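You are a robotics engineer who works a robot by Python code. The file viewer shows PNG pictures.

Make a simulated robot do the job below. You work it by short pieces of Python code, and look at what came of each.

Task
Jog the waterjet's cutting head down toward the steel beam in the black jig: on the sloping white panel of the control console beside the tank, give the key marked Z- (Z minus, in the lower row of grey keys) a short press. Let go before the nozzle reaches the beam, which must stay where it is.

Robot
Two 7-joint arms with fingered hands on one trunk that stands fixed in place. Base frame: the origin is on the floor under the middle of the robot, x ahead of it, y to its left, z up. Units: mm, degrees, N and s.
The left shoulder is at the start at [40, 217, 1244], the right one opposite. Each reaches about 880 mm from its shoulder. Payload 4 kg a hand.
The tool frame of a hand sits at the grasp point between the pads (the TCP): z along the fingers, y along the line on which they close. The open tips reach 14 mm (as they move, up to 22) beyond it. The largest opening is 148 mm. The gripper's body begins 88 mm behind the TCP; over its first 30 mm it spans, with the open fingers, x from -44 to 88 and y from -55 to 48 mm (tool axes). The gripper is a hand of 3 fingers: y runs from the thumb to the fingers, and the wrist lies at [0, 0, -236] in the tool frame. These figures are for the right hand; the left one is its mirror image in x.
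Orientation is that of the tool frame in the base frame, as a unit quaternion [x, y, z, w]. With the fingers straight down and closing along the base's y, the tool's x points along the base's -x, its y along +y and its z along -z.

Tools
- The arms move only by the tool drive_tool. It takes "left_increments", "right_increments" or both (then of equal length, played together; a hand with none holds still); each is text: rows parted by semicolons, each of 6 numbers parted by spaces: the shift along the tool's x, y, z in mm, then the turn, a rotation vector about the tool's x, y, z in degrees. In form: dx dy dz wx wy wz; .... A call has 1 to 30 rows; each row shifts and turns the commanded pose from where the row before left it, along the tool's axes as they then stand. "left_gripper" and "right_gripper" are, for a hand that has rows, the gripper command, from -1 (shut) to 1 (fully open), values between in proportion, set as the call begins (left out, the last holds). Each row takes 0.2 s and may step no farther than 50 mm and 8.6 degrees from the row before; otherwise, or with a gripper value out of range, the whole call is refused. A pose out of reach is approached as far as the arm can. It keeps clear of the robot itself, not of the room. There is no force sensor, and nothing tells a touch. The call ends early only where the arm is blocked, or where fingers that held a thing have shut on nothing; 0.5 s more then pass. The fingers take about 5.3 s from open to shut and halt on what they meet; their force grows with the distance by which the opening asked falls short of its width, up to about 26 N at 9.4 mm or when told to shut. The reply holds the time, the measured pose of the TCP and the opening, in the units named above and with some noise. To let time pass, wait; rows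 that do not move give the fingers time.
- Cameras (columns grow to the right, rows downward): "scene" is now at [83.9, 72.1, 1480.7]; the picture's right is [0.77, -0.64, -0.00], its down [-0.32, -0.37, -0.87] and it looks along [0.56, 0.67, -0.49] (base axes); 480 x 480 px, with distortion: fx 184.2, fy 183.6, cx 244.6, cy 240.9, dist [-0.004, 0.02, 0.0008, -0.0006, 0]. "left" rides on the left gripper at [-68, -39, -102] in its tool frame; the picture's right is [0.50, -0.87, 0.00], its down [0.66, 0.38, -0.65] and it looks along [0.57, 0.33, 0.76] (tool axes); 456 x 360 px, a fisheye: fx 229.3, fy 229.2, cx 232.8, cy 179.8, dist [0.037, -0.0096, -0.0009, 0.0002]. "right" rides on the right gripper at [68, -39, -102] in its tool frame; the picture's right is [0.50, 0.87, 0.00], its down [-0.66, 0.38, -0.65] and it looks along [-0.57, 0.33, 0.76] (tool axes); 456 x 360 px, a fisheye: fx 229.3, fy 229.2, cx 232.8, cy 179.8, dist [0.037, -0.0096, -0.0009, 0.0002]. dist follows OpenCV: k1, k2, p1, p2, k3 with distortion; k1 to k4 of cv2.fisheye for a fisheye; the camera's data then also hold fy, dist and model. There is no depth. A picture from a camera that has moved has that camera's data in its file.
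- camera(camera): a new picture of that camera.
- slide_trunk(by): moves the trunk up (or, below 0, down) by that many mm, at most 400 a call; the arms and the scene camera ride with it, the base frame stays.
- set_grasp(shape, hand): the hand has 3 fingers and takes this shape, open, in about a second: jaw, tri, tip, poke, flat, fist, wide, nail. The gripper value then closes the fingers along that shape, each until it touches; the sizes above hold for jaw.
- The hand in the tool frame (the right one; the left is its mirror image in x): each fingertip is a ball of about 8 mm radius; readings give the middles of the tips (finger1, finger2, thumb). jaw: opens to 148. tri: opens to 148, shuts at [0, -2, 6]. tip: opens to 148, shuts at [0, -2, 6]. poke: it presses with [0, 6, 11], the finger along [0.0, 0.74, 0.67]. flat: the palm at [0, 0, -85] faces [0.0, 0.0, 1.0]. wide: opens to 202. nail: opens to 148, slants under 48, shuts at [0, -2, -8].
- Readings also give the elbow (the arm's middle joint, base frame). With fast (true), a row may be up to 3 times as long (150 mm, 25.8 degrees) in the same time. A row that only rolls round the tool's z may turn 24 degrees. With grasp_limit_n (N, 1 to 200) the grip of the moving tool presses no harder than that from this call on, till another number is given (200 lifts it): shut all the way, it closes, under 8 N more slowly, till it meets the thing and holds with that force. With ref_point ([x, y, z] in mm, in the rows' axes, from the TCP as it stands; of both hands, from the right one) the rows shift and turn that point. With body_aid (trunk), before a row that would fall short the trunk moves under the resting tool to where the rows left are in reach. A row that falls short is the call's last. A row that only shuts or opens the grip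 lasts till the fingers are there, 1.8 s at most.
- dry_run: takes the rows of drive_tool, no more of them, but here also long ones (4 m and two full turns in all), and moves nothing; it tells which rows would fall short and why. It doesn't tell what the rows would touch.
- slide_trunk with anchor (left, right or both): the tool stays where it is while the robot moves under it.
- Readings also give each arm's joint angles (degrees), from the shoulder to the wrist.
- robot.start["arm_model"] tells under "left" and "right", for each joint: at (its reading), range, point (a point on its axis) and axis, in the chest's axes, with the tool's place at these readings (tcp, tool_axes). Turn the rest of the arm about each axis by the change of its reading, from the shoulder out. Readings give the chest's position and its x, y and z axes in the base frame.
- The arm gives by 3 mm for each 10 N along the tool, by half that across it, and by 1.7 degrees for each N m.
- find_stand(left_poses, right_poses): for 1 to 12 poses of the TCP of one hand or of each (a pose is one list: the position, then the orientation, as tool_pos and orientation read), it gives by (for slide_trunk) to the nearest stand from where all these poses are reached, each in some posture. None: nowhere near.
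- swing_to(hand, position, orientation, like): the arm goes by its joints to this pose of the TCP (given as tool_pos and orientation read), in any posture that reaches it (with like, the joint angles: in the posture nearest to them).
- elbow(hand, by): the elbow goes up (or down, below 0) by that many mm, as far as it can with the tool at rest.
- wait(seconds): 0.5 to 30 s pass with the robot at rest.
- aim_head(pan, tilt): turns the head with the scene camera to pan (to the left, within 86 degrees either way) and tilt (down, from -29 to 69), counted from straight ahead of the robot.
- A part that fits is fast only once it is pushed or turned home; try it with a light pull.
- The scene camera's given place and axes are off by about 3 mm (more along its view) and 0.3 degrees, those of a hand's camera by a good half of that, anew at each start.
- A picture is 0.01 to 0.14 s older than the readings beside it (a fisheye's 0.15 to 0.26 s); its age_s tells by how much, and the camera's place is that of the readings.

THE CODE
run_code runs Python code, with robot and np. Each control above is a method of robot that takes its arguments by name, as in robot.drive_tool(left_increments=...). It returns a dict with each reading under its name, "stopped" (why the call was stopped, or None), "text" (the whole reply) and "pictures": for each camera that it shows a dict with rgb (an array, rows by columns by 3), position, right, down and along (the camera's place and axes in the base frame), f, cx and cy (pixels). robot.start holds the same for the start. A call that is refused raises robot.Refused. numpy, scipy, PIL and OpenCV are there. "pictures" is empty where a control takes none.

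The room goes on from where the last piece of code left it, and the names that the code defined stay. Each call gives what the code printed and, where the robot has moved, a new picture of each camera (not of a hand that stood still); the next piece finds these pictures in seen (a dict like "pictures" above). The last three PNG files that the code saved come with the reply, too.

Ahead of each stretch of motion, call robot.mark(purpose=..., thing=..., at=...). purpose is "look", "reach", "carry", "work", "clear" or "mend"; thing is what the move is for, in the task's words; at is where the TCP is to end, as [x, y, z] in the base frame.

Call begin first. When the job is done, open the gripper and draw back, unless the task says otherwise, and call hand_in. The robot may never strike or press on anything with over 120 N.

Request:
begin()

```text
The code runs in /workdir/runs/start0.
time: 0.0
left_tool_pos: [164.9, 588.3, 1263.4]
left_orientation: [0.0, 1.0, -0.001, -0.001]
left_width: 147.7
left_shape: jaw
left_fingertips: [[-71.2, 41.4, 6.4], [71.1, 40.6, 6.1], [0.3, -82.8, 6.2]]
left_joint angles: [125.0, 18.3, 62.5, 99.5, 13.8, 120.2, 100.7]
left_elbow: [308.8, 357.2, 1449.8]
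right_tool_pos: [312.9, 18.4, 1227.5]
right_orientation: [0.0, 1.0, 0.0, -0.001]
right_width: 147.9
right_shape: jaw
right_fingertips: [[71.4, 41.1, 5.8], [-70.7, 41.0, 5.7], [0.2, -81.9, 6.3]]
right_joint angles: [112.5, 9.0, -70.2, 111.5, -105.6, 127.3, 154.2]
right_elbow: [369.9, -246.1, 1390.9]
trunk travel left (down, up): [-414.0, 92.0]
chest position: [4.4, 1.3, 1243.7]
chest axes: [[1.0, 0.0, -0.0037], [0.0, 1.0, -0.0017], [0.0037, 0.0017, 1.0]]
head pan, tilt: [50.0, 29.0]
at 0 s; pictures: scene, right, left
```

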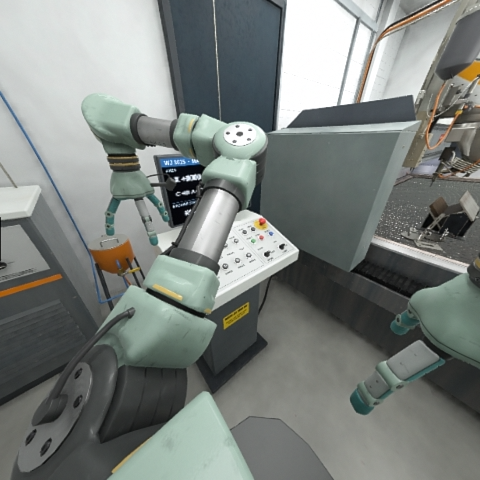

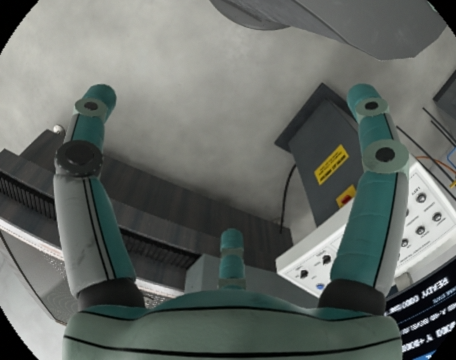

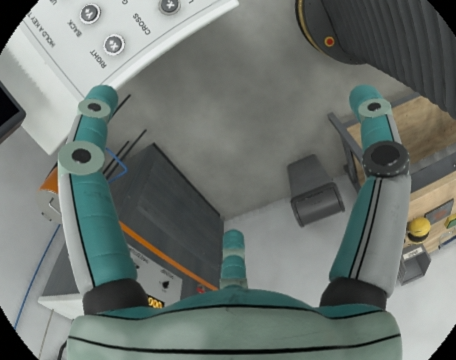

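```python
from PIL import Image
import cv2
st=robot.start
print(st.keys())
print(st['arm_model'])
for k,p in st['pictures'].items():
    print(k,{a:b for a,b in p.items() if a!='rgb'})
def save(rgb,name,box=None,s=3):
    im=Image.fromarray(rgb)
    if box: im=im.crop(box)
    im.resize((int(im.width*s),int(im.height*s)),Image.LANCZOS).save(name)
save(st['pictures']['scene']['rgb'],'a.png',(140,130,340,330),5)
save(st['pictures']['right']['rgb'],'b.png',(256,140,456,360),5)
save(st['pictures']['left']['rgb'],'c.png',(0,0,250,200),4)
```

```text
dict_keys(['stopped', 'text', 'time', 'left_tool_pos', 'left_orientation', 'left_width', 'left_shape', 'left_fingertips', 'left_joint angles', 'left_elbow', 'right_tool_pos', 'right_orientation', 'right_width', 'right_shape', 'right_fingertips', 'right_joint angles', 'right_elbow', 'trunk travel left (down, up)', 'chest position', 'chest axes', 'head pan, tilt', 'pictures', 'arm_model'])
{'left': {'at': [124.96, 18.29, 62.47, 99.53, 13.83, 120.24, 100.67], 'range': [[-66.0, 170.0], [-23.0, 147.0], [-147.0, 147.0], [2.0, 144.0], [-164.0, 164.0], [-164.0, 164.0], [-172.0, 172.0]], 'point': [[35.4, 144.3, 1.2], [35.4, 214.4, 1.3], [120.4, 248.7, 61.3], [304.0, 354.0, 207.9], [269.8, 436.6, 236.4], [153.6, 583.6, 260.0], [154.0, 583.7, 205.0]], 'axis': [[0.0, -1.0, -0.0017], [-0.5761, -0.0014, 0.8174], [-0.7761, -0.3129, -0.5475], [-0.3923, -0.4403, 0.8076], [0.6154, -0.7782, -0.1253], [-0.1636, -0.8521, 0.4971], [-0.0065, -0.0024, 1.0]], 'slides': [False, False, False, False, False, False, False], 'tcp': [155.1, 584.2, 24.4], 'tool_axes': [[-1.0, 0.0001, -0.0065], [0.0, 1.0, 0.0024], [0.0065, 0.0024, -1.0]]}, 'right': {'at': [112.45, 9.05, -70.23, 111.53, -105.64, 127.33, 154.24], 'range': [[-66.0, 170.0], [-23.0, 147.0], [-147.0, 147.0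], [2.0, 144.0], [-164.0, 164.0], [-164.0, 164.0], [-172.0, 172.0]], 'point': [[35.4, -148.5, 0.7], [35.4, -218.7, 0.6], [135.2, -236.0, 42.2], [368.4, -248.4, 150.6], [364.7, -160.7, 183.6], [302.7, 13.5, 222.4], [303.0, 13.6, 167.4]], 'axis': [[0.0, -1.0, -0.0017], [0.3853, 0.0016, -0.9228], [0.9113, -0.1579, 0.3803], [-0.4117, -0.3355, 0.8473], [-0.3287, 0.9219, 0.2053], [-0.777, 0.3777, -0.5035], [0.0057, 0.0029, -1.0]], 'slides': [False, False, False, False, False, False, False], 'tcp': [304.0, 14.1, -13.3], 'tool_axes': [[-1.0, -0.0002, -0.0057], [-0.0002, 1.0, 0.0029], [0.0057, 0.0029, -1.0]]}}
scene {'position': array([  83.9,   72.1, 1480.7]), 'right': array([ 0.7659, -0.6429, -0.0017]), 'down': array([-0.3152, -0.3731, -0.8726]), 'along': array([ 0.5604,  0.6689, -0.4884]), 'f': 184.2, 'cx': 244.6, 'cy': 240.9, 'fy': 183.6, 'dist': array([-0.004 ,  0.02  ,  0.0008, -0.0006,  0.    ]), 'model': 'radial', 'age_s': 0.115}
right {'position': array([ 246.7,  -20.8, 1328.3]), 'right': array([-0.4995,  0.8662,  0.    ]), 'down': array([0.6558, 0.3782, 0.6533]), 'along': array([ 0.566 ,  0.3264, -0.7571]), 'f': 229.3, 'cx': 232.8, 'cy': 179.8, 'fy': 229.2, 'dist': array([ 0.037 , -0.0096, -0.0009,  0.0002]), 'model': 'fisheye', 'age_s': 0.235}
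left {'position': array([ 232.2,  551.5, 1365. ]), 'right': array([-0.5007, -0.8656,  0.0026]), 'down': array([-0.6537,  0.3801,  0.6543]), 'along': array([-0.5674,  0.326 , -0.7562]), 'f': 229.3, 'cx': 232.8, 'cy': 179.8, 'fy': 229.2, 'dist': array([ 0.037 , -0.0096, -0.0009,  0.0002]), 'model': 'fisheye', 'age_s': 0.199}
at 0 s; pictures: a.png, b.png, c.png
```

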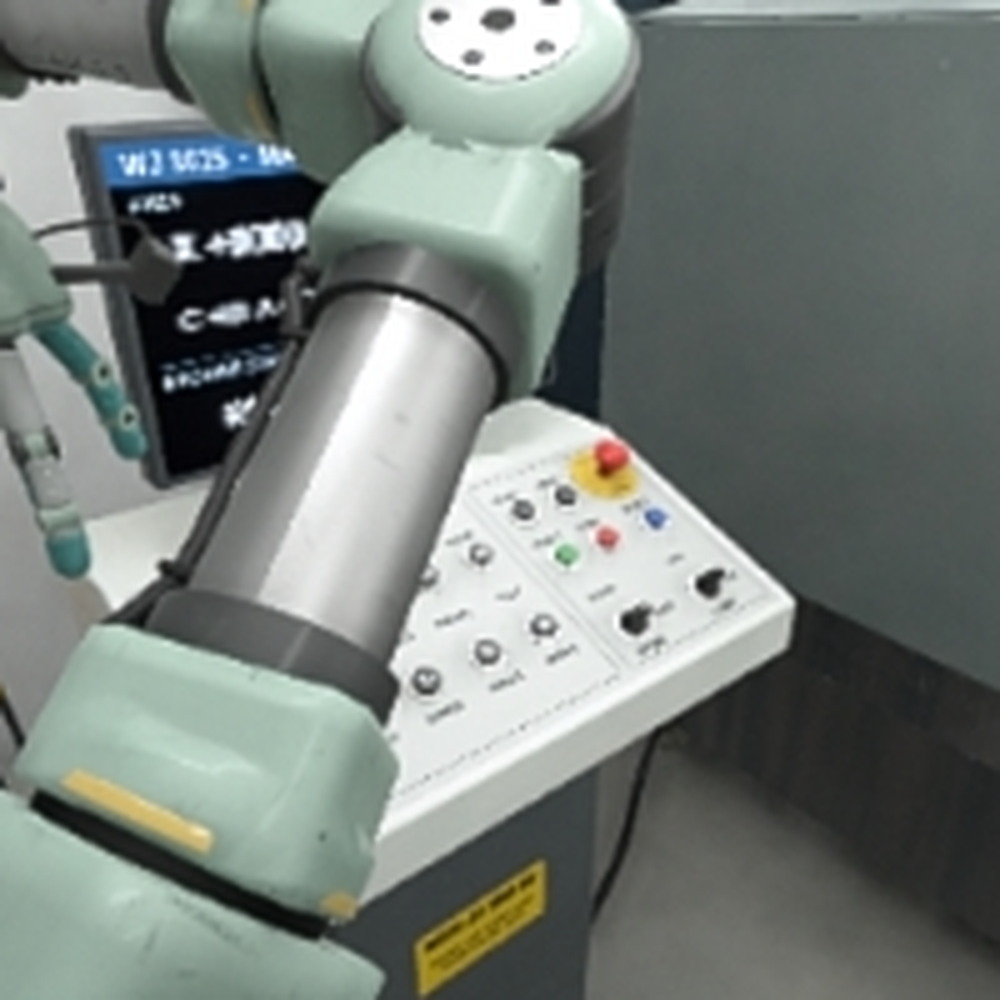

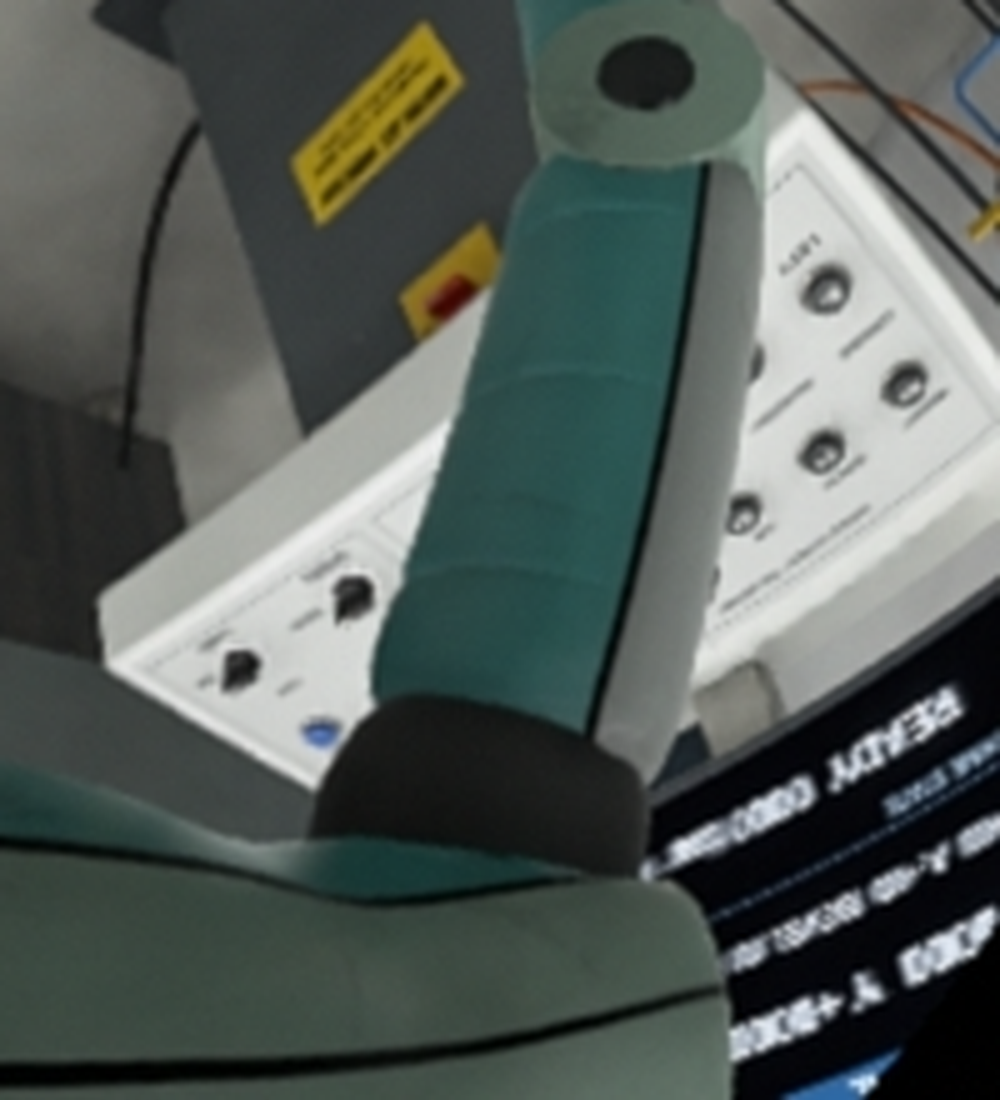

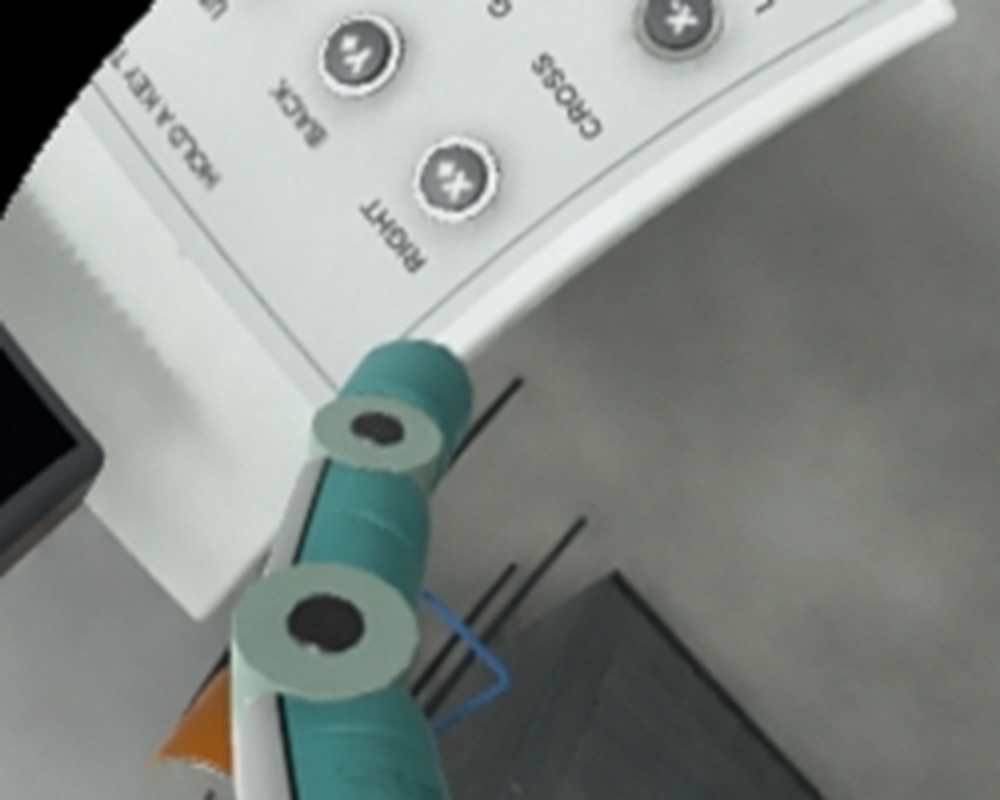

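```python
from scipy.spatial.transform import Rotation as R
def ray(p,u,v):
    K=np.array([[p['f'],0,p['cx']],[0,p.get('fy',p['f']),p['cy']],[0,0,1]])
    pt=np.array([[[u,v]]],float)
    if p['model']=='fisheye': n=cv2.fisheye.undistortPoints(pt,K,np.array(p['dist'],float))[0,0]
    else: n=cv2.undistortPoints(pt,K,np.array(p['dist'],float))[0,0]
    d=n[0]*p['right']+n[1]*p['down']+p['along']
    return np.array(p['position'],float),d/np.linalg.norm(d)
def proj(p,X):
    X=np.array(X,float)-p['position']
    c=np.array([[[X@p['right'],X@p['down'],X@p['along']]]])
    K=np.array([[p['f'],0,p['cx']],[0,p.get('fy',p['f']),p['cy']],[0,0,1]])
    if p['model']=='fisheye': return cv2.fisheye.projectPoints(c,np.zeros(3),np.zeros(3),K,np.array(p['dist'],float))[0].ravel()
    return cv2.projectPoints(c,np.zeros(3),np.zeros(3),K,np.array(p['dist'],float))[0].ravel()
def tri(*rays):
    A=np.zeros((3,3));b=np.zeros(3)
    for o,d in rays:
        M=np.eye(3)-np.outer(d,d);A+=M;b+=M@o
    X=np.linalg.solve(A,b)
    return X,[round(float(np.linalg.norm(np.cross(X-o,d))),1) for o,d in rays]
S0,L0,R0=[st['pictures'][k] for k in('scene','left','right')]
s=lambda u,v:ray(S0,140+(u+.5)/5-.5,130+(v+.5)/5-.5)
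r=lambda u,v:ray(R0,256+(u+.5)/5-.5,140+(v+.5)/5-.5)
l=lambda u,v:ray(L0,(u+.5)/4-.5,(v+.5)/4-.5)
np.set_printoptions(precision=2,suppress=True)
P={}
for n,rs in {'X+':(l(455,180),r(905,383)),'X-':(l(678,15),r(825,292)),'Y+':(l(358,54),r(822,452)),'blue':(s(655,517),r(320,730)),'k1':(s(635,620),r(350,595)),'k2':(s(710,582),r(240,668)),'cornerFR':(s(795,603),r(103,662)),'cornerFL':(l(955,12),r(812,105))}.items():
    X,e=tri(*rs);P[n]=X;print(n,X,e)
save(S0['rgb'],'a.png',(330,0,480,280),4)
```

```text
X+ [ 301.04  726.59 1008.69] [1.6, 1.6]
X- [302.53 624.24 975.33] [1.9, 1.9]
Y+ [ 370.5   726.1  1009.64] [1.6, 1.6]
blue [833.51 728.11 979.37] [4.7, 4.7]
k1 [696.89 624.77 942.81] [2.9, 2.9]
k2 [811.1  619.37 948.34] [3.0, 3.0]
cornerFR [915.69 572.05 902.03] [1.8, 1.8]
cornerFL [242.74 532.58 936.84] [1.4, 1.4]
at 0 s; pictures: a.png
```

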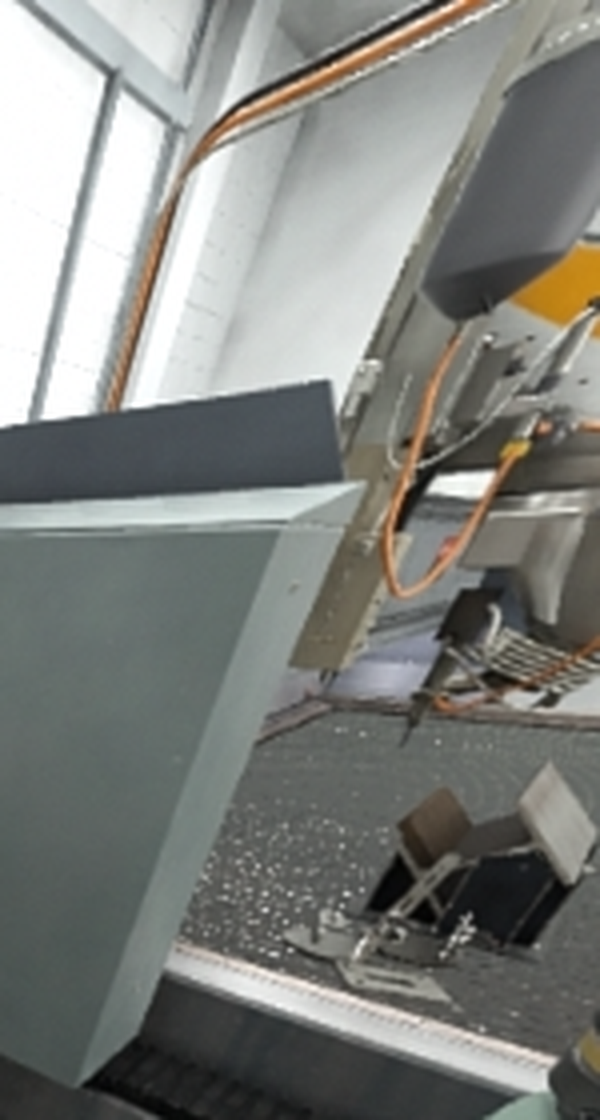

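```python
for i in range(5):
    X=P['X-']+[70*i,0,0]
    print(i,X,(proj(S0,X)-[140,130]+.5)*5)
def pose(rd,h='left'): return np.array(rd[h+'_tool_pos'],float),R.from_quat(rd[h+'_orientation'])
def rows_path(p0,R0_,wps):
    out=[];p,Rc=np.array(p0,float),R0_
    for q,Rq in wps:
        d=Rc.inv().apply(np.array(q)-p);w=(Rc.inv()*Rq).as_rotvec(degrees=True)
        out.append(' '.join('%.3f'%v for v in [*d,*w]));p,Rc=np.array(q,float),Rq
    return '; '.join(out)
def line(p0,Ra,p1,Rb,n,ease=True):
    w=(Ra.inv()*Rb).as_rotvec();o=[]
    for i in range(1,n+1):
        t=i/n
        if ease:t=t*t*(3-2*t)
        o.append((p0+(p1-p0)*t,Ra*R.from_rotvec(w*t)))
    return o
p0,Ra=pose(st)
nrm=np.array([0,-np.sin(np.radians(18)),np.cos(np.radians(18))])
Rb=R.from_euler('x',10,degrees=True)*R.from_quat([0,1,0,0])
print(Rb.as_matrix())
key=np.array([442,624,975.])
hov=key+nrm*100
w=line(p0,Ra,hov,Rb,14)+line(hov,Rb,key,Rb,5)
print(robot.dry_run(left_increments=rows_path(p0,Ra,w))['text'])
```

```text
0 [302.53 624.24 975.33] [292.59 763.57]
1 [372.53 624.24 975.33] [367.89 727.04]
2 [442.53 624.24 975.33] [435.92 694.05]
3 [512.53 624.24 975.33] [497.71 664.1 ]
4 [582.53 624.24 975.33] [554.07 636.77]
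[[-1.    0.    0.  ]
 [ 0.    0.98  0.17]
 [ 0.    0.17 -0.98]]
every row is in reach
left fingertips at the last pose, as now bent (base frame): [[512.0, 665.0, 979.0], [370.0, 665.0, 978.0], [441.0, 544.0, 957.0]]
at 0 s; pictures: scene
```

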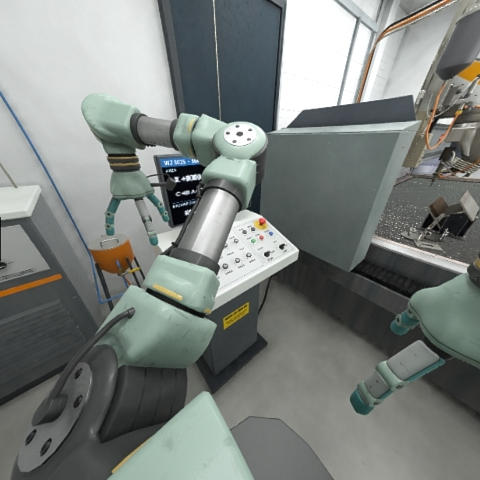

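```python
hov=key+nrm*90
robot.mark(purpose="reach",thing="the key marked Z-",at=[float(v) for v in hov])
rd=robot.set_grasp(shape='poke',hand='left')
print(rd['text'])
```

```text
time: 1.6
left_tool_pos: [165.0, 588.1, 1263.9]
left_orientation: [0.0, 1.0, -0.001, -0.001]
left_width: 0.0
left_shape: poke
left_fingertips: [[-14.9, 7.8, -28.4], [15.0, 9.4, -28.9], [0.3, 0.7, 5.4]]
left_joint angles: [125.0, 18.2, 62.5, 99.4, 13.7, 120.3, 100.7]
left_elbow: [311.7, 355.7, 1451.0]
right_tool_pos: [313.1, 18.1, 1227.4]
right_orientation: [0.0, 1.0, -0.001, -0.002]
right_width: 147.9
right_shape: jaw
right_fingertips: [[71.4, 41.1, 5.8], [-70.7, 41.0, 5.7], [0.2, -81.9, 6.3]]
right_joint angles: [112.5, 9.1, -70.3, 111.5, -105.6, 127.4, 154.1]
right_elbow: [369.9, -246.1, 1390.9]
trunk travel left (down, up): [-414.0, 92.0]
chest position: [4.4, 1.3, 1243.7]
chest axes: [[1.0, 0.0, -0.0037], [0.0, 1.0, -0.0017], [0.0037, 0.0017, 1.0]]
head pan, tilt: [50.0, 29.0]
at 2 s; pictures: scene, left
```

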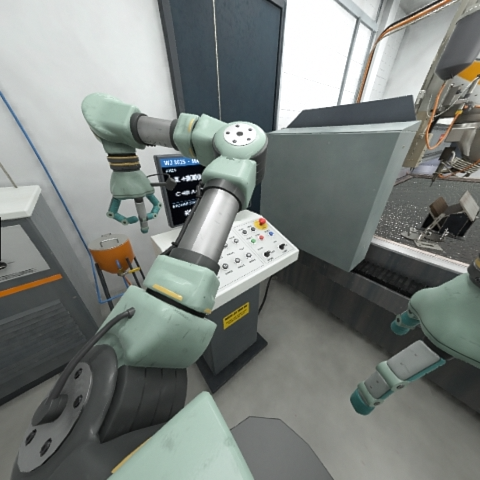

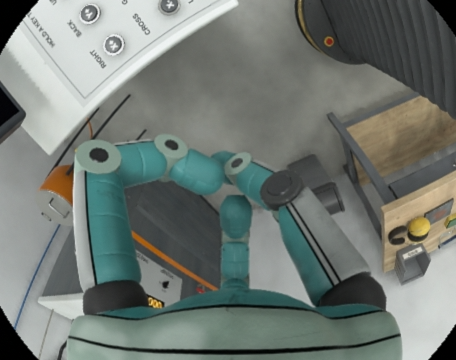

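```python
L1=seen['left'];p0,Ra=pose(rd)
nn=np.array([0.5,0.866,0])
for u,v in[(98,155),(171,144)]:
    o,d=ray(L1,u,v);o=Ra.inv().apply(o-p0);d=Ra.inv().apply(d)
    t=(-9-o@nn)/(d@nn);print(o+t*d)
Rb=R.from_quat([0,1,0,0])
w=line(p0,Ra,hov,Rb,13)
rows=rows_path(p0,Ra,w)
print(robot.dry_run(left_increments=rows_path(p0,Ra,w+line(hov,Rb,key,Rb,5)))['text'])
rd=robot.drive_tool(left_increments=rows)
print(rd['text'])
```

```text
[-56.33  22.13 -43.58]
[-36.78  10.84 -20.22]
every row is in reach
left fingertips at the last pose, as now bent (base frame): [[456.0, 632.0, 1006.0], [426.0, 633.0, 1007.0], [441.0, 625.0, 971.0]]
time: 5.4
left_tool_pos: [440.2, 596.7, 1062.5]
left_orientation: [0.0, 1.0, -0.001, -0.001]
left_width: 0.0
left_shape: poke
left_fingertips: [[-15.7, 8.8, -32.6], [17.5, 8.9, -32.9], [0.3, 0.2, 5.8]]
left_joint angles: [85.1, 13.6, 71.6, 74.9, 48.3, 137.4, 131.8]
left_elbow: [390.4, 331.1, 1222.6]
right_tool_pos: [313.2, 18.1, 1227.5]
right_orientation: [0.0, 1.0, -0.001, -0.002]
right_width: 147.9
right_shape: jaw
right_fingertips: [[71.4, 41.1, 5.8], [-70.7, 41.0, 5.7], [0.2, -81.9, 6.3]]
right_joint angles: [112.5, 9.0, -70.2, 111.6, -105.6, 127.4, 154.3]
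right_elbow: [374.5, -247.8, 1395.5]
left joints allow a turn about the tool's z of: [360.0, -50.0]
trunk travel left (down, up): [-414.0, 92.0]
chest position: [6.5, 2.1, 1242.3]
chest axes: [[1.0, 0.0, -0.0046], [0.0, 1.0, -0.0017], [0.0046, 0.0017, 1.0]]
head pan, tilt: [50.0, 29.0]
at 5 s; pictures: scene, left
```

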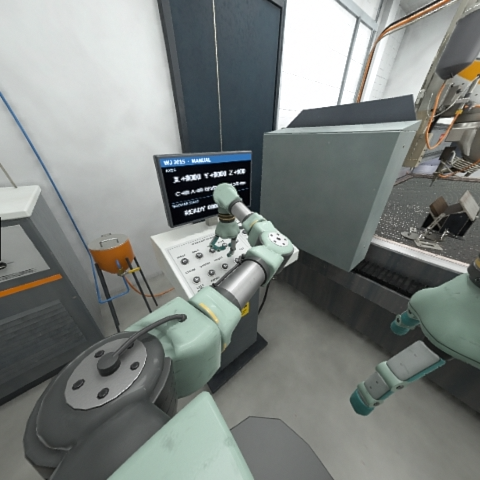

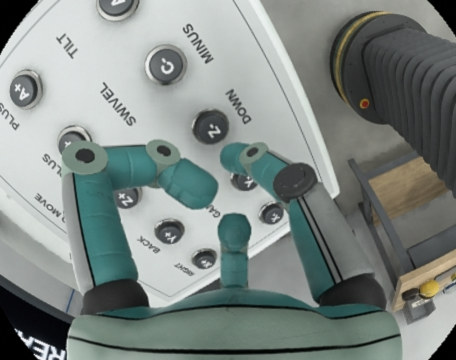

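```python
def avg(cam,n=5):
    ps=[robot.camera(camera=cam) for _ in range(n)]
    pp=[q['pictures'][cam] for q in ps]
    p=dict(pp[-1]);p['rgb']=np.mean([q['rgb'] for q in pp],0).round().astype(np.uint8)
    for k in('position','right','down','along'):p[k]=np.mean([q[k] for q in pp],0)
    return p,ps[-1]
L2,rr=avg('left');S2,_=avg('scene');R2,_=avg('right',3)
print(rr['text'])
print({a:b for a,b in L2.items() if a!='rgb'})
save(L2['rgb'],'a.png',(100,20,320,290),4)
save(S2['rgb'],'b.png',(140,130,340,330),5)
save(S2['rgb'],'c.png',(380,130,480,260),8)
```

```text
taken
{'position': array([ 507.2,  558.1, 1164.9]), 'right': array([-0.5 , -0.87,  0.  ]), 'down': array([-0.65,  0.38,  0.65]), 'along': array([-0.57,  0.33, -0.76]), 'f': 229.3, 'cx': 232.8, 'cy': 179.8, 'fy': 229.2, 'dist': array([ 0.04, -0.01, -0.  ,  0.  ]), 'model': 'fisheye', 'age_s': 0.197}
at 5 s; pictures: a.png, b.png, c.png
```

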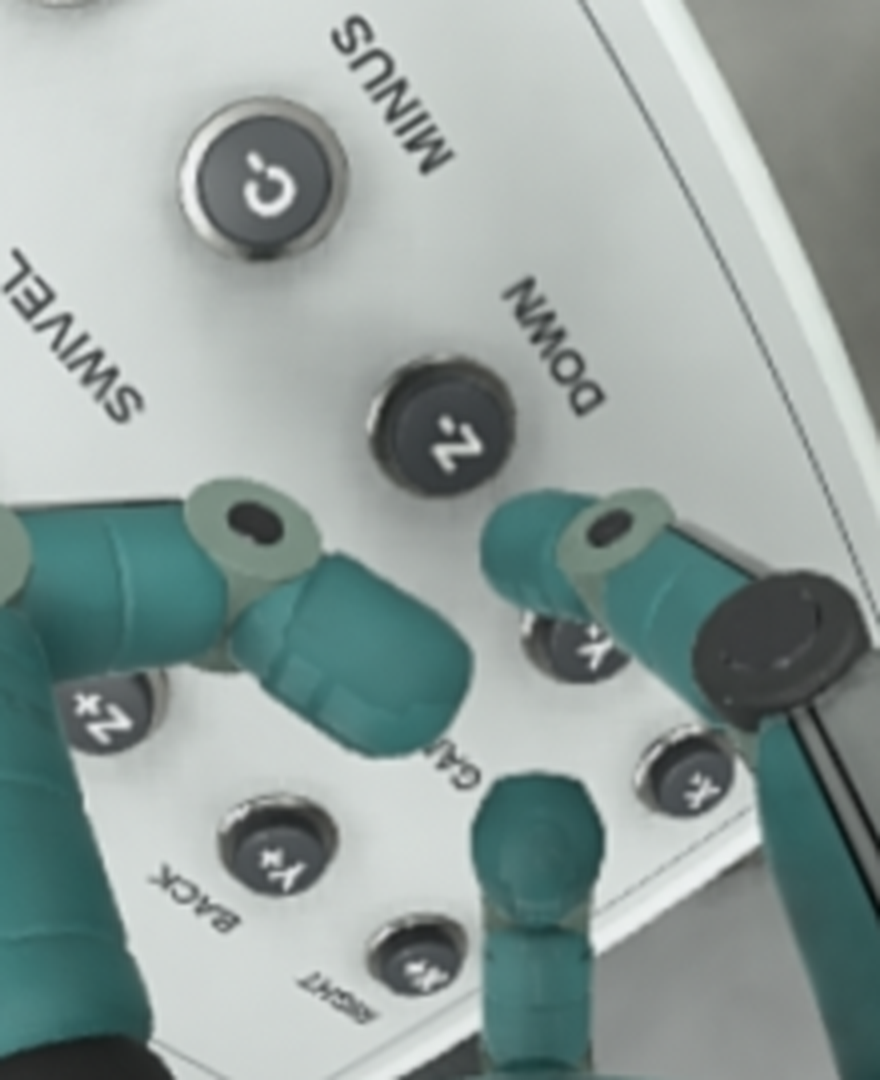

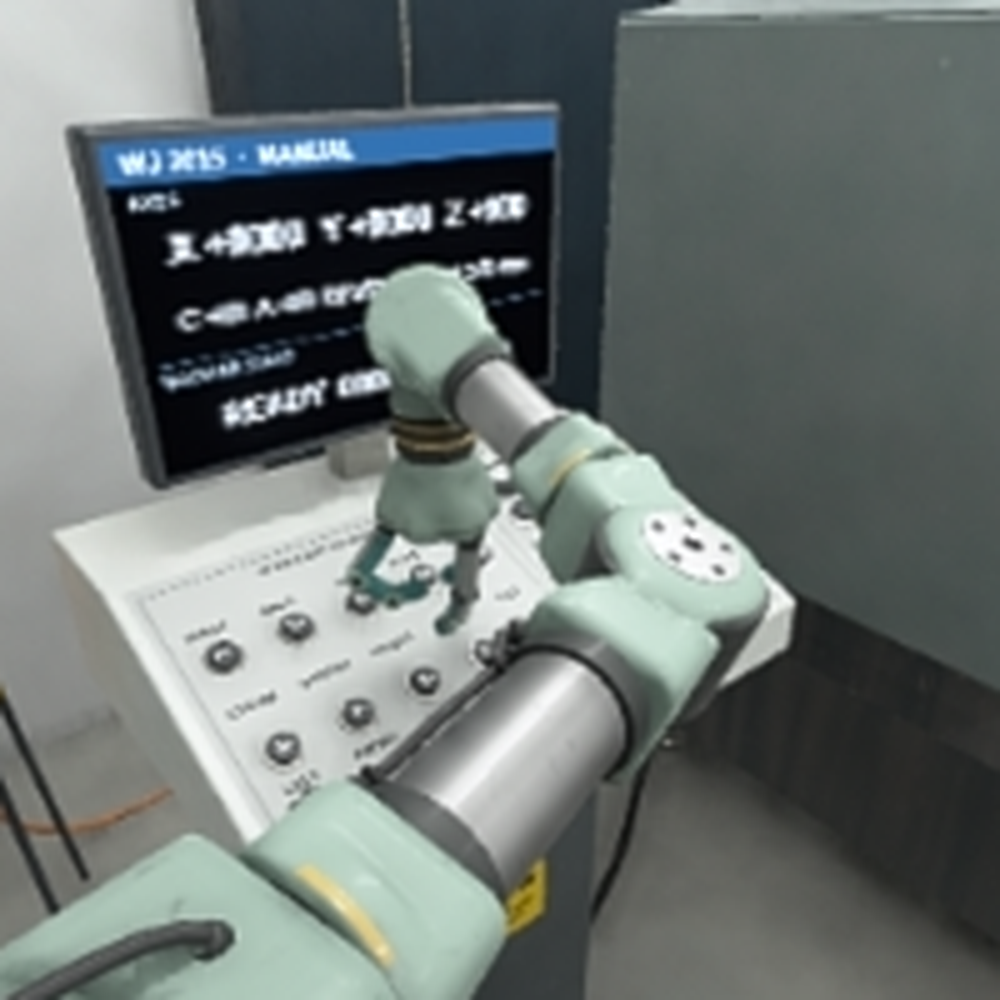

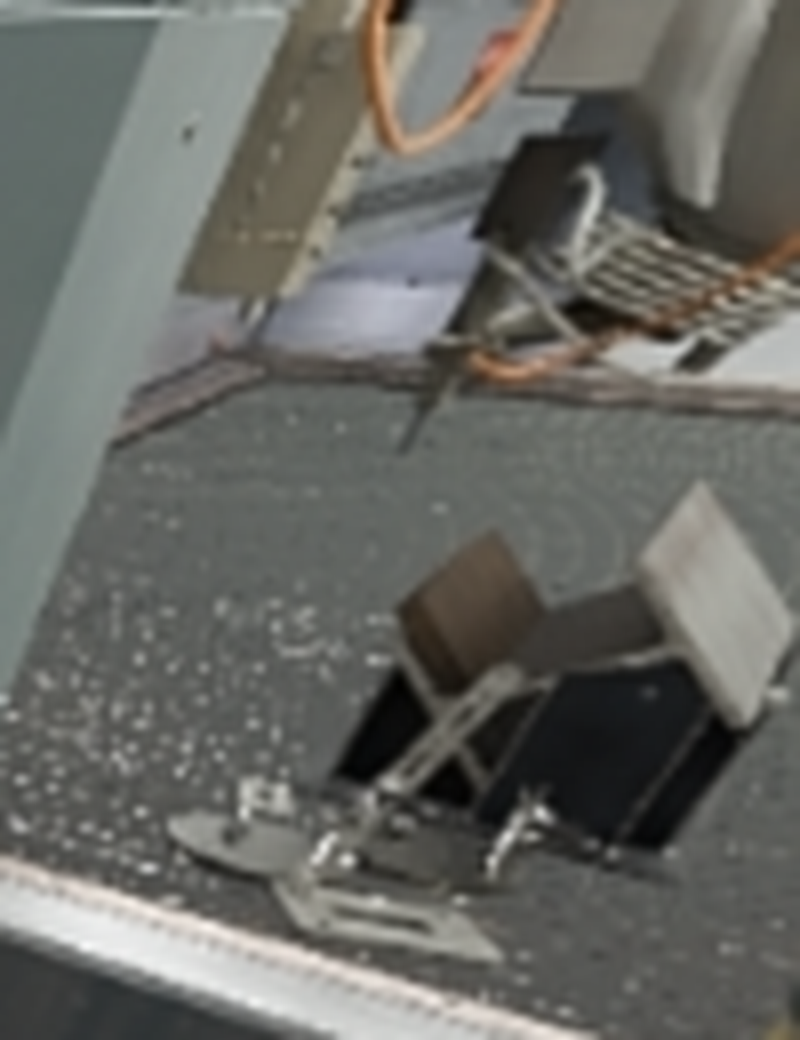

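```python
def tile(items,half=24,s=8,cols=4):
    ims=[]
    for p,(u,v) in items:
        M=np.array([[s,0,-(u-half)*s],[0,s,-(v-half)*s]],float)
        im=cv2.warpAffine(p['rgb'],M,(2*half*s,2*half*s),flags=cv2.INTER_CUBIC)
        cv2.drawMarker(im,(half*s,half*s),(255,0,0),cv2.MARKER_CROSS,14,1)
        ims.append(im)
    while len(ims)%cols: ims.append(np.zeros_like(ims[0]))
    return np.vstack([np.hstack(ims[i:i+cols]) for i in range(0,len(ims),cols)])
c2=lambda u,v:(100+(u+.5)/4-.5,20+(v+.5)/4-.5)
c0=lambda u,v:((u+.5)/4-.5,(v+.5)/4-.5)
cs=lambda u,v:(140+(u+.5)/5-.5,130+(v+.5)/5-.5)
cr=lambda u,v:(256+(u+.5)/5-.5,140+(v+.5)/5-.5)
obs=[('L2',(2,0),c2(449,440)),('L2',(3,0),c2(264,184)),('L2',(1,1),c2(279,864)),('L2',(0,1),c2(419,972)),('L2',(0,0),c2(697,787)),('L2',(4,1),(23,91)),('L2',(2,1),c2(100,716)),('L2',(1,0),c2(590,649)),
('L0',(0,1),c0(453,180)),('L0',(1,1),c0(355,53)),('L0',(0,0),c0(678,14))]
cams={'L0':L0,'L2':L2,'S2':S2,'R0':R0}
Image.fromarray(tile([(cams[c],uv) for c,_,uv in obs],20,7)).save('a.png')
save(R2['rgb'][::-1,::-1].copy(),'b.png',(0,0,200,200),5)
```

```text
at 5 s; pictures: a.png, b.png
```

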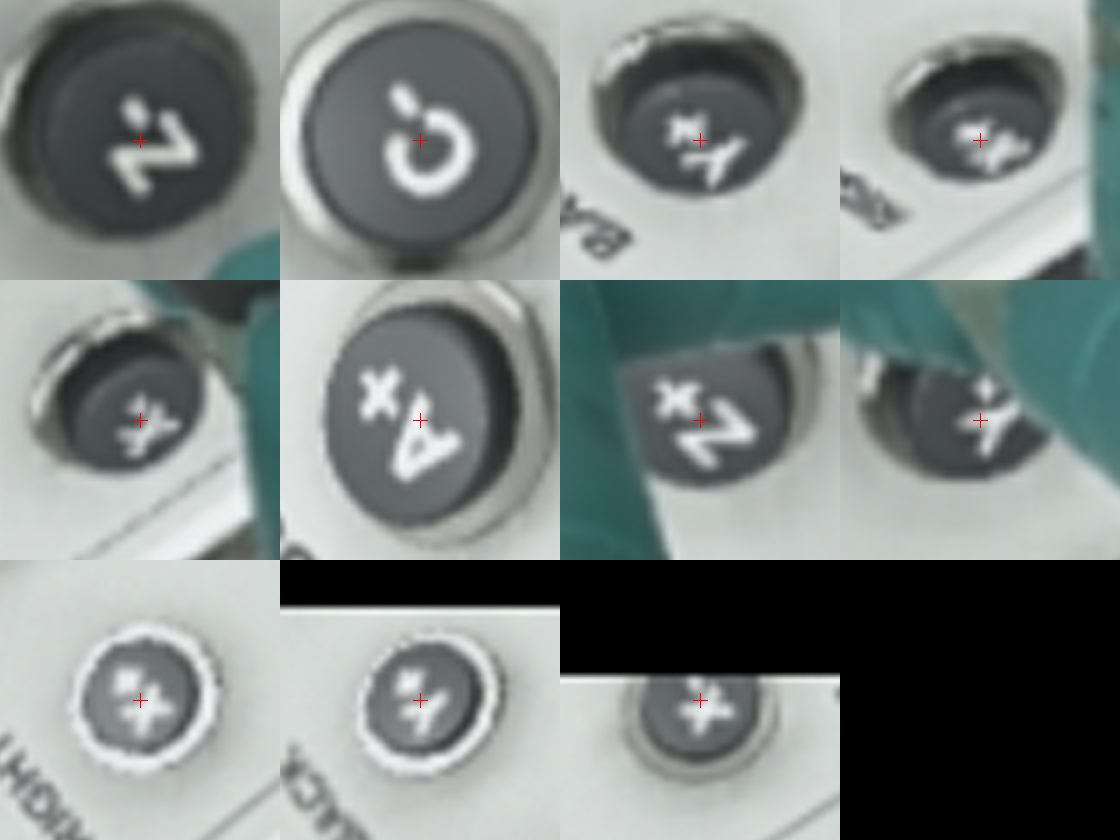

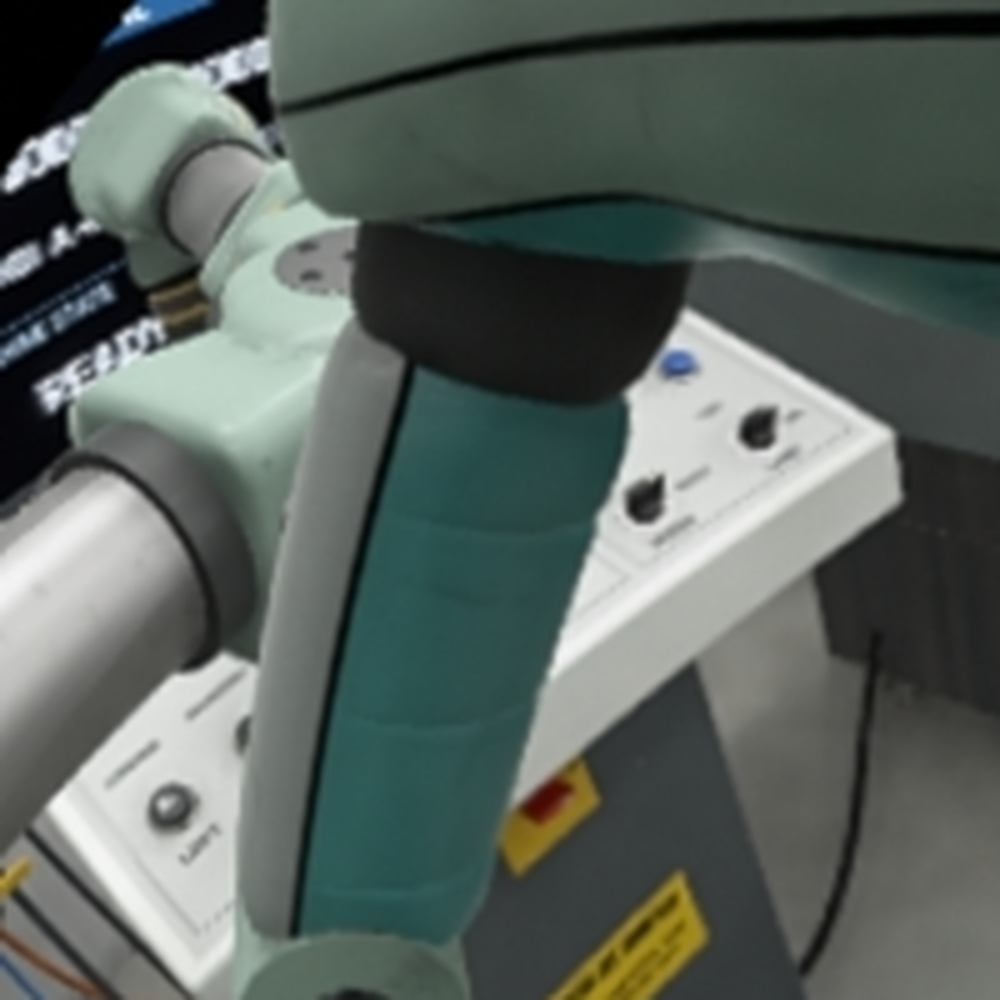

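```python
from scipy.optimize import least_squares
adj=[(5,3),(0,-3),(1,1),(4,0),(0,0),(-12,-2),(-2,-2),(2,-2),(-2,0),(-3,0),(0,0)]
ob=[(c,ij,(uv[0]+a[0]/7,uv[1]+a[1]/7)) for (c,ij,uv),a in zip(obs,adj)]
for ij in[(0,0),(0,1),(1,1)]:
    print(ij,tri(*[ray(cams[c],*uv) for c,k,uv in ob if k==ij]))
ob2=ob+[('S2',(0,0),cs(283,746)),('S2',(1,0),cs(357,710)),('S2',(2,0),cs(425,678)),('S2',(0,1),cs(223,653)),('S2',(1,1),cs(295,624)),('R0',(0,0),cr(828,296)),('R0',(0,1),cr(908,387)),('R0',(1,1),cr(825,456)),('R0',(2,1),cr(743,518))]
def grid(x,i,j):
    Rp=R.from_euler('xz',[x[3],x[4]],degrees=True)
    return x[:3]+Rp.apply([(i-2)*x[5],j*x[6],0])
def pert(p,e):
    A=np.array([p['right'],p['down'],p['along']]).T
    B=A@R.from_rotvec(e[3:],degrees=True).as_matrix()
    q=dict(p);q['position']=p['position']+A@e[:3];q['right'],q['down'],q['along']=B.T;return q
def res(x,ob):
    E={'L0':x[7:13],'L2':x[7:13],'S2':x[13:19],'R0':x[19:25]}
    o=[]
    for c,ij,uv in ob:o+=list((proj(pert(cams[c],E[c]),grid(x,*ij))-uv)/0.5)
    o+=list(x[7:13]/[1.7,1.7,2.5,.17,.17,.17])+list(x[13:19]/[3,3,5,.3,.3,.3])+list(x[19:25]/[1.7,1.7,2.5,.17,.17,.17])
    return np.array(o)
for o_ in(ob,ob2):
    f=least_squares(res,np.r_[442,624,975,18,0,70,107,np.zeros(18)],args=(o_,))
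    print(f.x,f.cost,np.sqrt(np.diag(np.linalg.inv(f.jac.T@f.jac)))[:7])
p0,Ra=pose(rd)
tip=p0+Ra.apply(rd['left_fingertips'][2])
print((proj(L2,tip)-[100,20]+.5)*4, (proj(S2,tip)-[140,130]+.5)*5)
print(Ra.inv().apply(L2['position']-p0))
uv=proj(L2,tip);im=tile([(L2,uv)],30,10,1);cv2.circle(im,(300,300),int(10*229.3*np.arcsin(8/np.linalg.norm(tip-L2['position']))),(255,255,0),1)
Image.fromarray(im).save('a.png')
# nozzle: gap as a function of range
o,d=ray(S2,380+402/8,130+452/8);print(o,d)
for rg in(1500,1800,2100):
    N=o+d*rg;print(N,[((proj(S2,N-[0,0,h])-[380,130])*8).round() for h in(20,50,100,150)])
```

```text
(0, 0) (array([298.71, 621.09, 987.68]), [0.5, 0.5])
(0, 1) (array([ 297.47,  720.12, 1022.67]), [0.5, 0.5])
(1, 1) (array([ 365.26,  720.08, 1022.9 ]), [0.5, 0.5])
[432.77 621.02 987.73  19.76  -0.15  67.65 104.39  -0.    -0.    -0.
  -0.04   0.02   0.12   0.     0.     0.     0.     0.     0.     0.
   0.     0.     0.     0.     0.  ] 7.012259343589133 [2.1  1.92 2.29 0.45 0.15 0.22 0.43]
[434.05 620.64 987.31  19.71  -0.11  67.6  104.37  -0.34  -1.08  -0.38
   0.01   0.03   0.12   1.05   2.79   0.24  -0.4    0.15  -0.09   1.09
   0.53  -2.92  -0.05   0.22   0.07] 12.012807459326565 [1.61 1.8  1.85 0.42 0.14 0.21 0.42]
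[531.84 558.74] [446.76 631.98]
[ -66.8   -38.8  -102.46]
[  85.1   72.  1480.5] [ 0.98  0.1  -0.16]
[1557.45  218.35 1234.02] [array([387., 481.]), array([364., 524.]), array([329., 592.]), array([296., 657.])]
[1851.93  247.62 1184.72] [array([389., 476.]), array([371., 512.]), array([341., 570.]), array([313., 625.])]
[2146.4   276.89 1135.42] [array([391., 473.]), array([375., 504.]), array([349., 554.]), array([325., 602.])]
at 5 s; pictures: a.png
```

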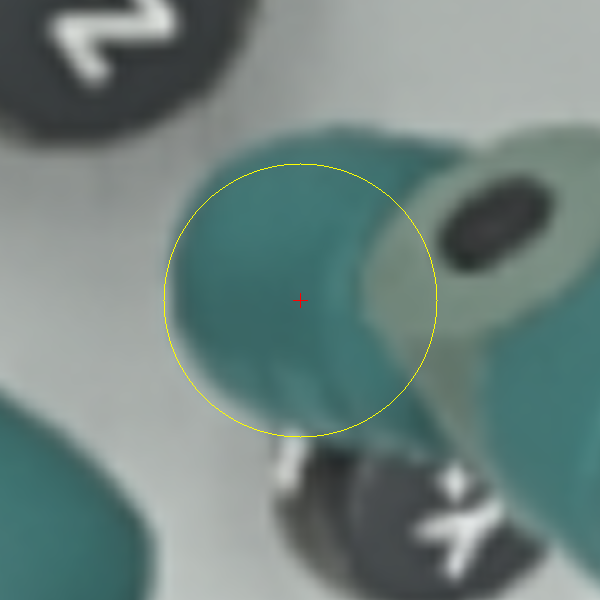

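```python
key=np.array([433.2,620.9,987.6]);sl=np.radians(19.8);nrm=np.array([0,-np.sin(sl),np.cos(sl)])
tipt=np.array([0.3,0.2,5.8])
tcp_for=lambda gap:key+nrm*(8+gap)-Rb.apply(tipt)
robot.mark(purpose="reach",thing="the key marked Z-",at=[float(v) for v in tcp_for(15)])
p0,Ra=pose(rd)
rd=robot.drive_tool(left_increments=rows_path(p0,Ra,line(p0,Ra,tcp_for(15),Ra,5)))
print(tcp_for(15),rd['text'])
L3,_=avg('left');S3,_=avg('scene')
im=cv2.resize(L3['rgb'],None,fx=3,fy=3,interpolation=cv2.INTER_CUBIC)
ex=np.array([1.,0,0]);ey=np.cross(nrm,ex)
for i in range(5):
  for j in range(2):
    c=key+ex*67.6*(i-2)+ey*104.4*j
    for a in np.arange(0,360,15):
        uv=(proj(L3,c+13*(ex*np.cos(np.radians(a))+ey*np.sin(np.radians(a))))+.5)*3
        cv2.circle(im,(int(uv[0]),int(uv[1])),1,(255,0,0),-1)
Image.fromarray(im).save('a.png')
save(S3['rgb'],'b.png',(145,140,265,290),8)
```

```text
[ 433.5   612.91 1015.04] time: 6.7
left_tool_pos: [434.6, 612.4, 1014.9]
left_orientation: [0.001, 1.0, 0.001, 0.001]
left_width: 0.0
left_shape: poke
left_fingertips: [[-15.7, 8.8, -32.6], [17.5, 8.9, -32.9], [0.3, 0.2, 5.8]]
left_joint angles: [78.0, 16.0, 71.4, 74.0, 56.9, 136.4, 133.4]
left_elbow: [377.6, 344.2, 1181.7]
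right_tool_pos: [313.1, 18.2, 1227.4]
right_orientation: [0.0, 1.0, -0.001, -0.002]
right_width: 147.9
right_shape: jaw
right_fingertips: [[71.4, 41.1, 5.8], [-70.7, 41.0, 5.7], [0.2, -81.9, 6.3]]
right_joint angles: [112.5, 9.0, -70.2, 111.6, -105.6, 127.4, 154.3]
right_elbow: [374.5, -247.8, 1395.5]
left joints allow a turn about the tool's z of: [360.0, -50.0]
trunk travel left (down, up): [-414.0, 92.0]
chest position: [6.4, 2.4, 1242.3]
chest axes: [[1.0, 0.0, -0.0045], [0.0, 1.0, -0.0019], [0.0045, 0.0019, 1.0]]
head pan, tilt: [50.0, 29.0]
at 7 s; pictures: scene, left, a.png, b.png
```

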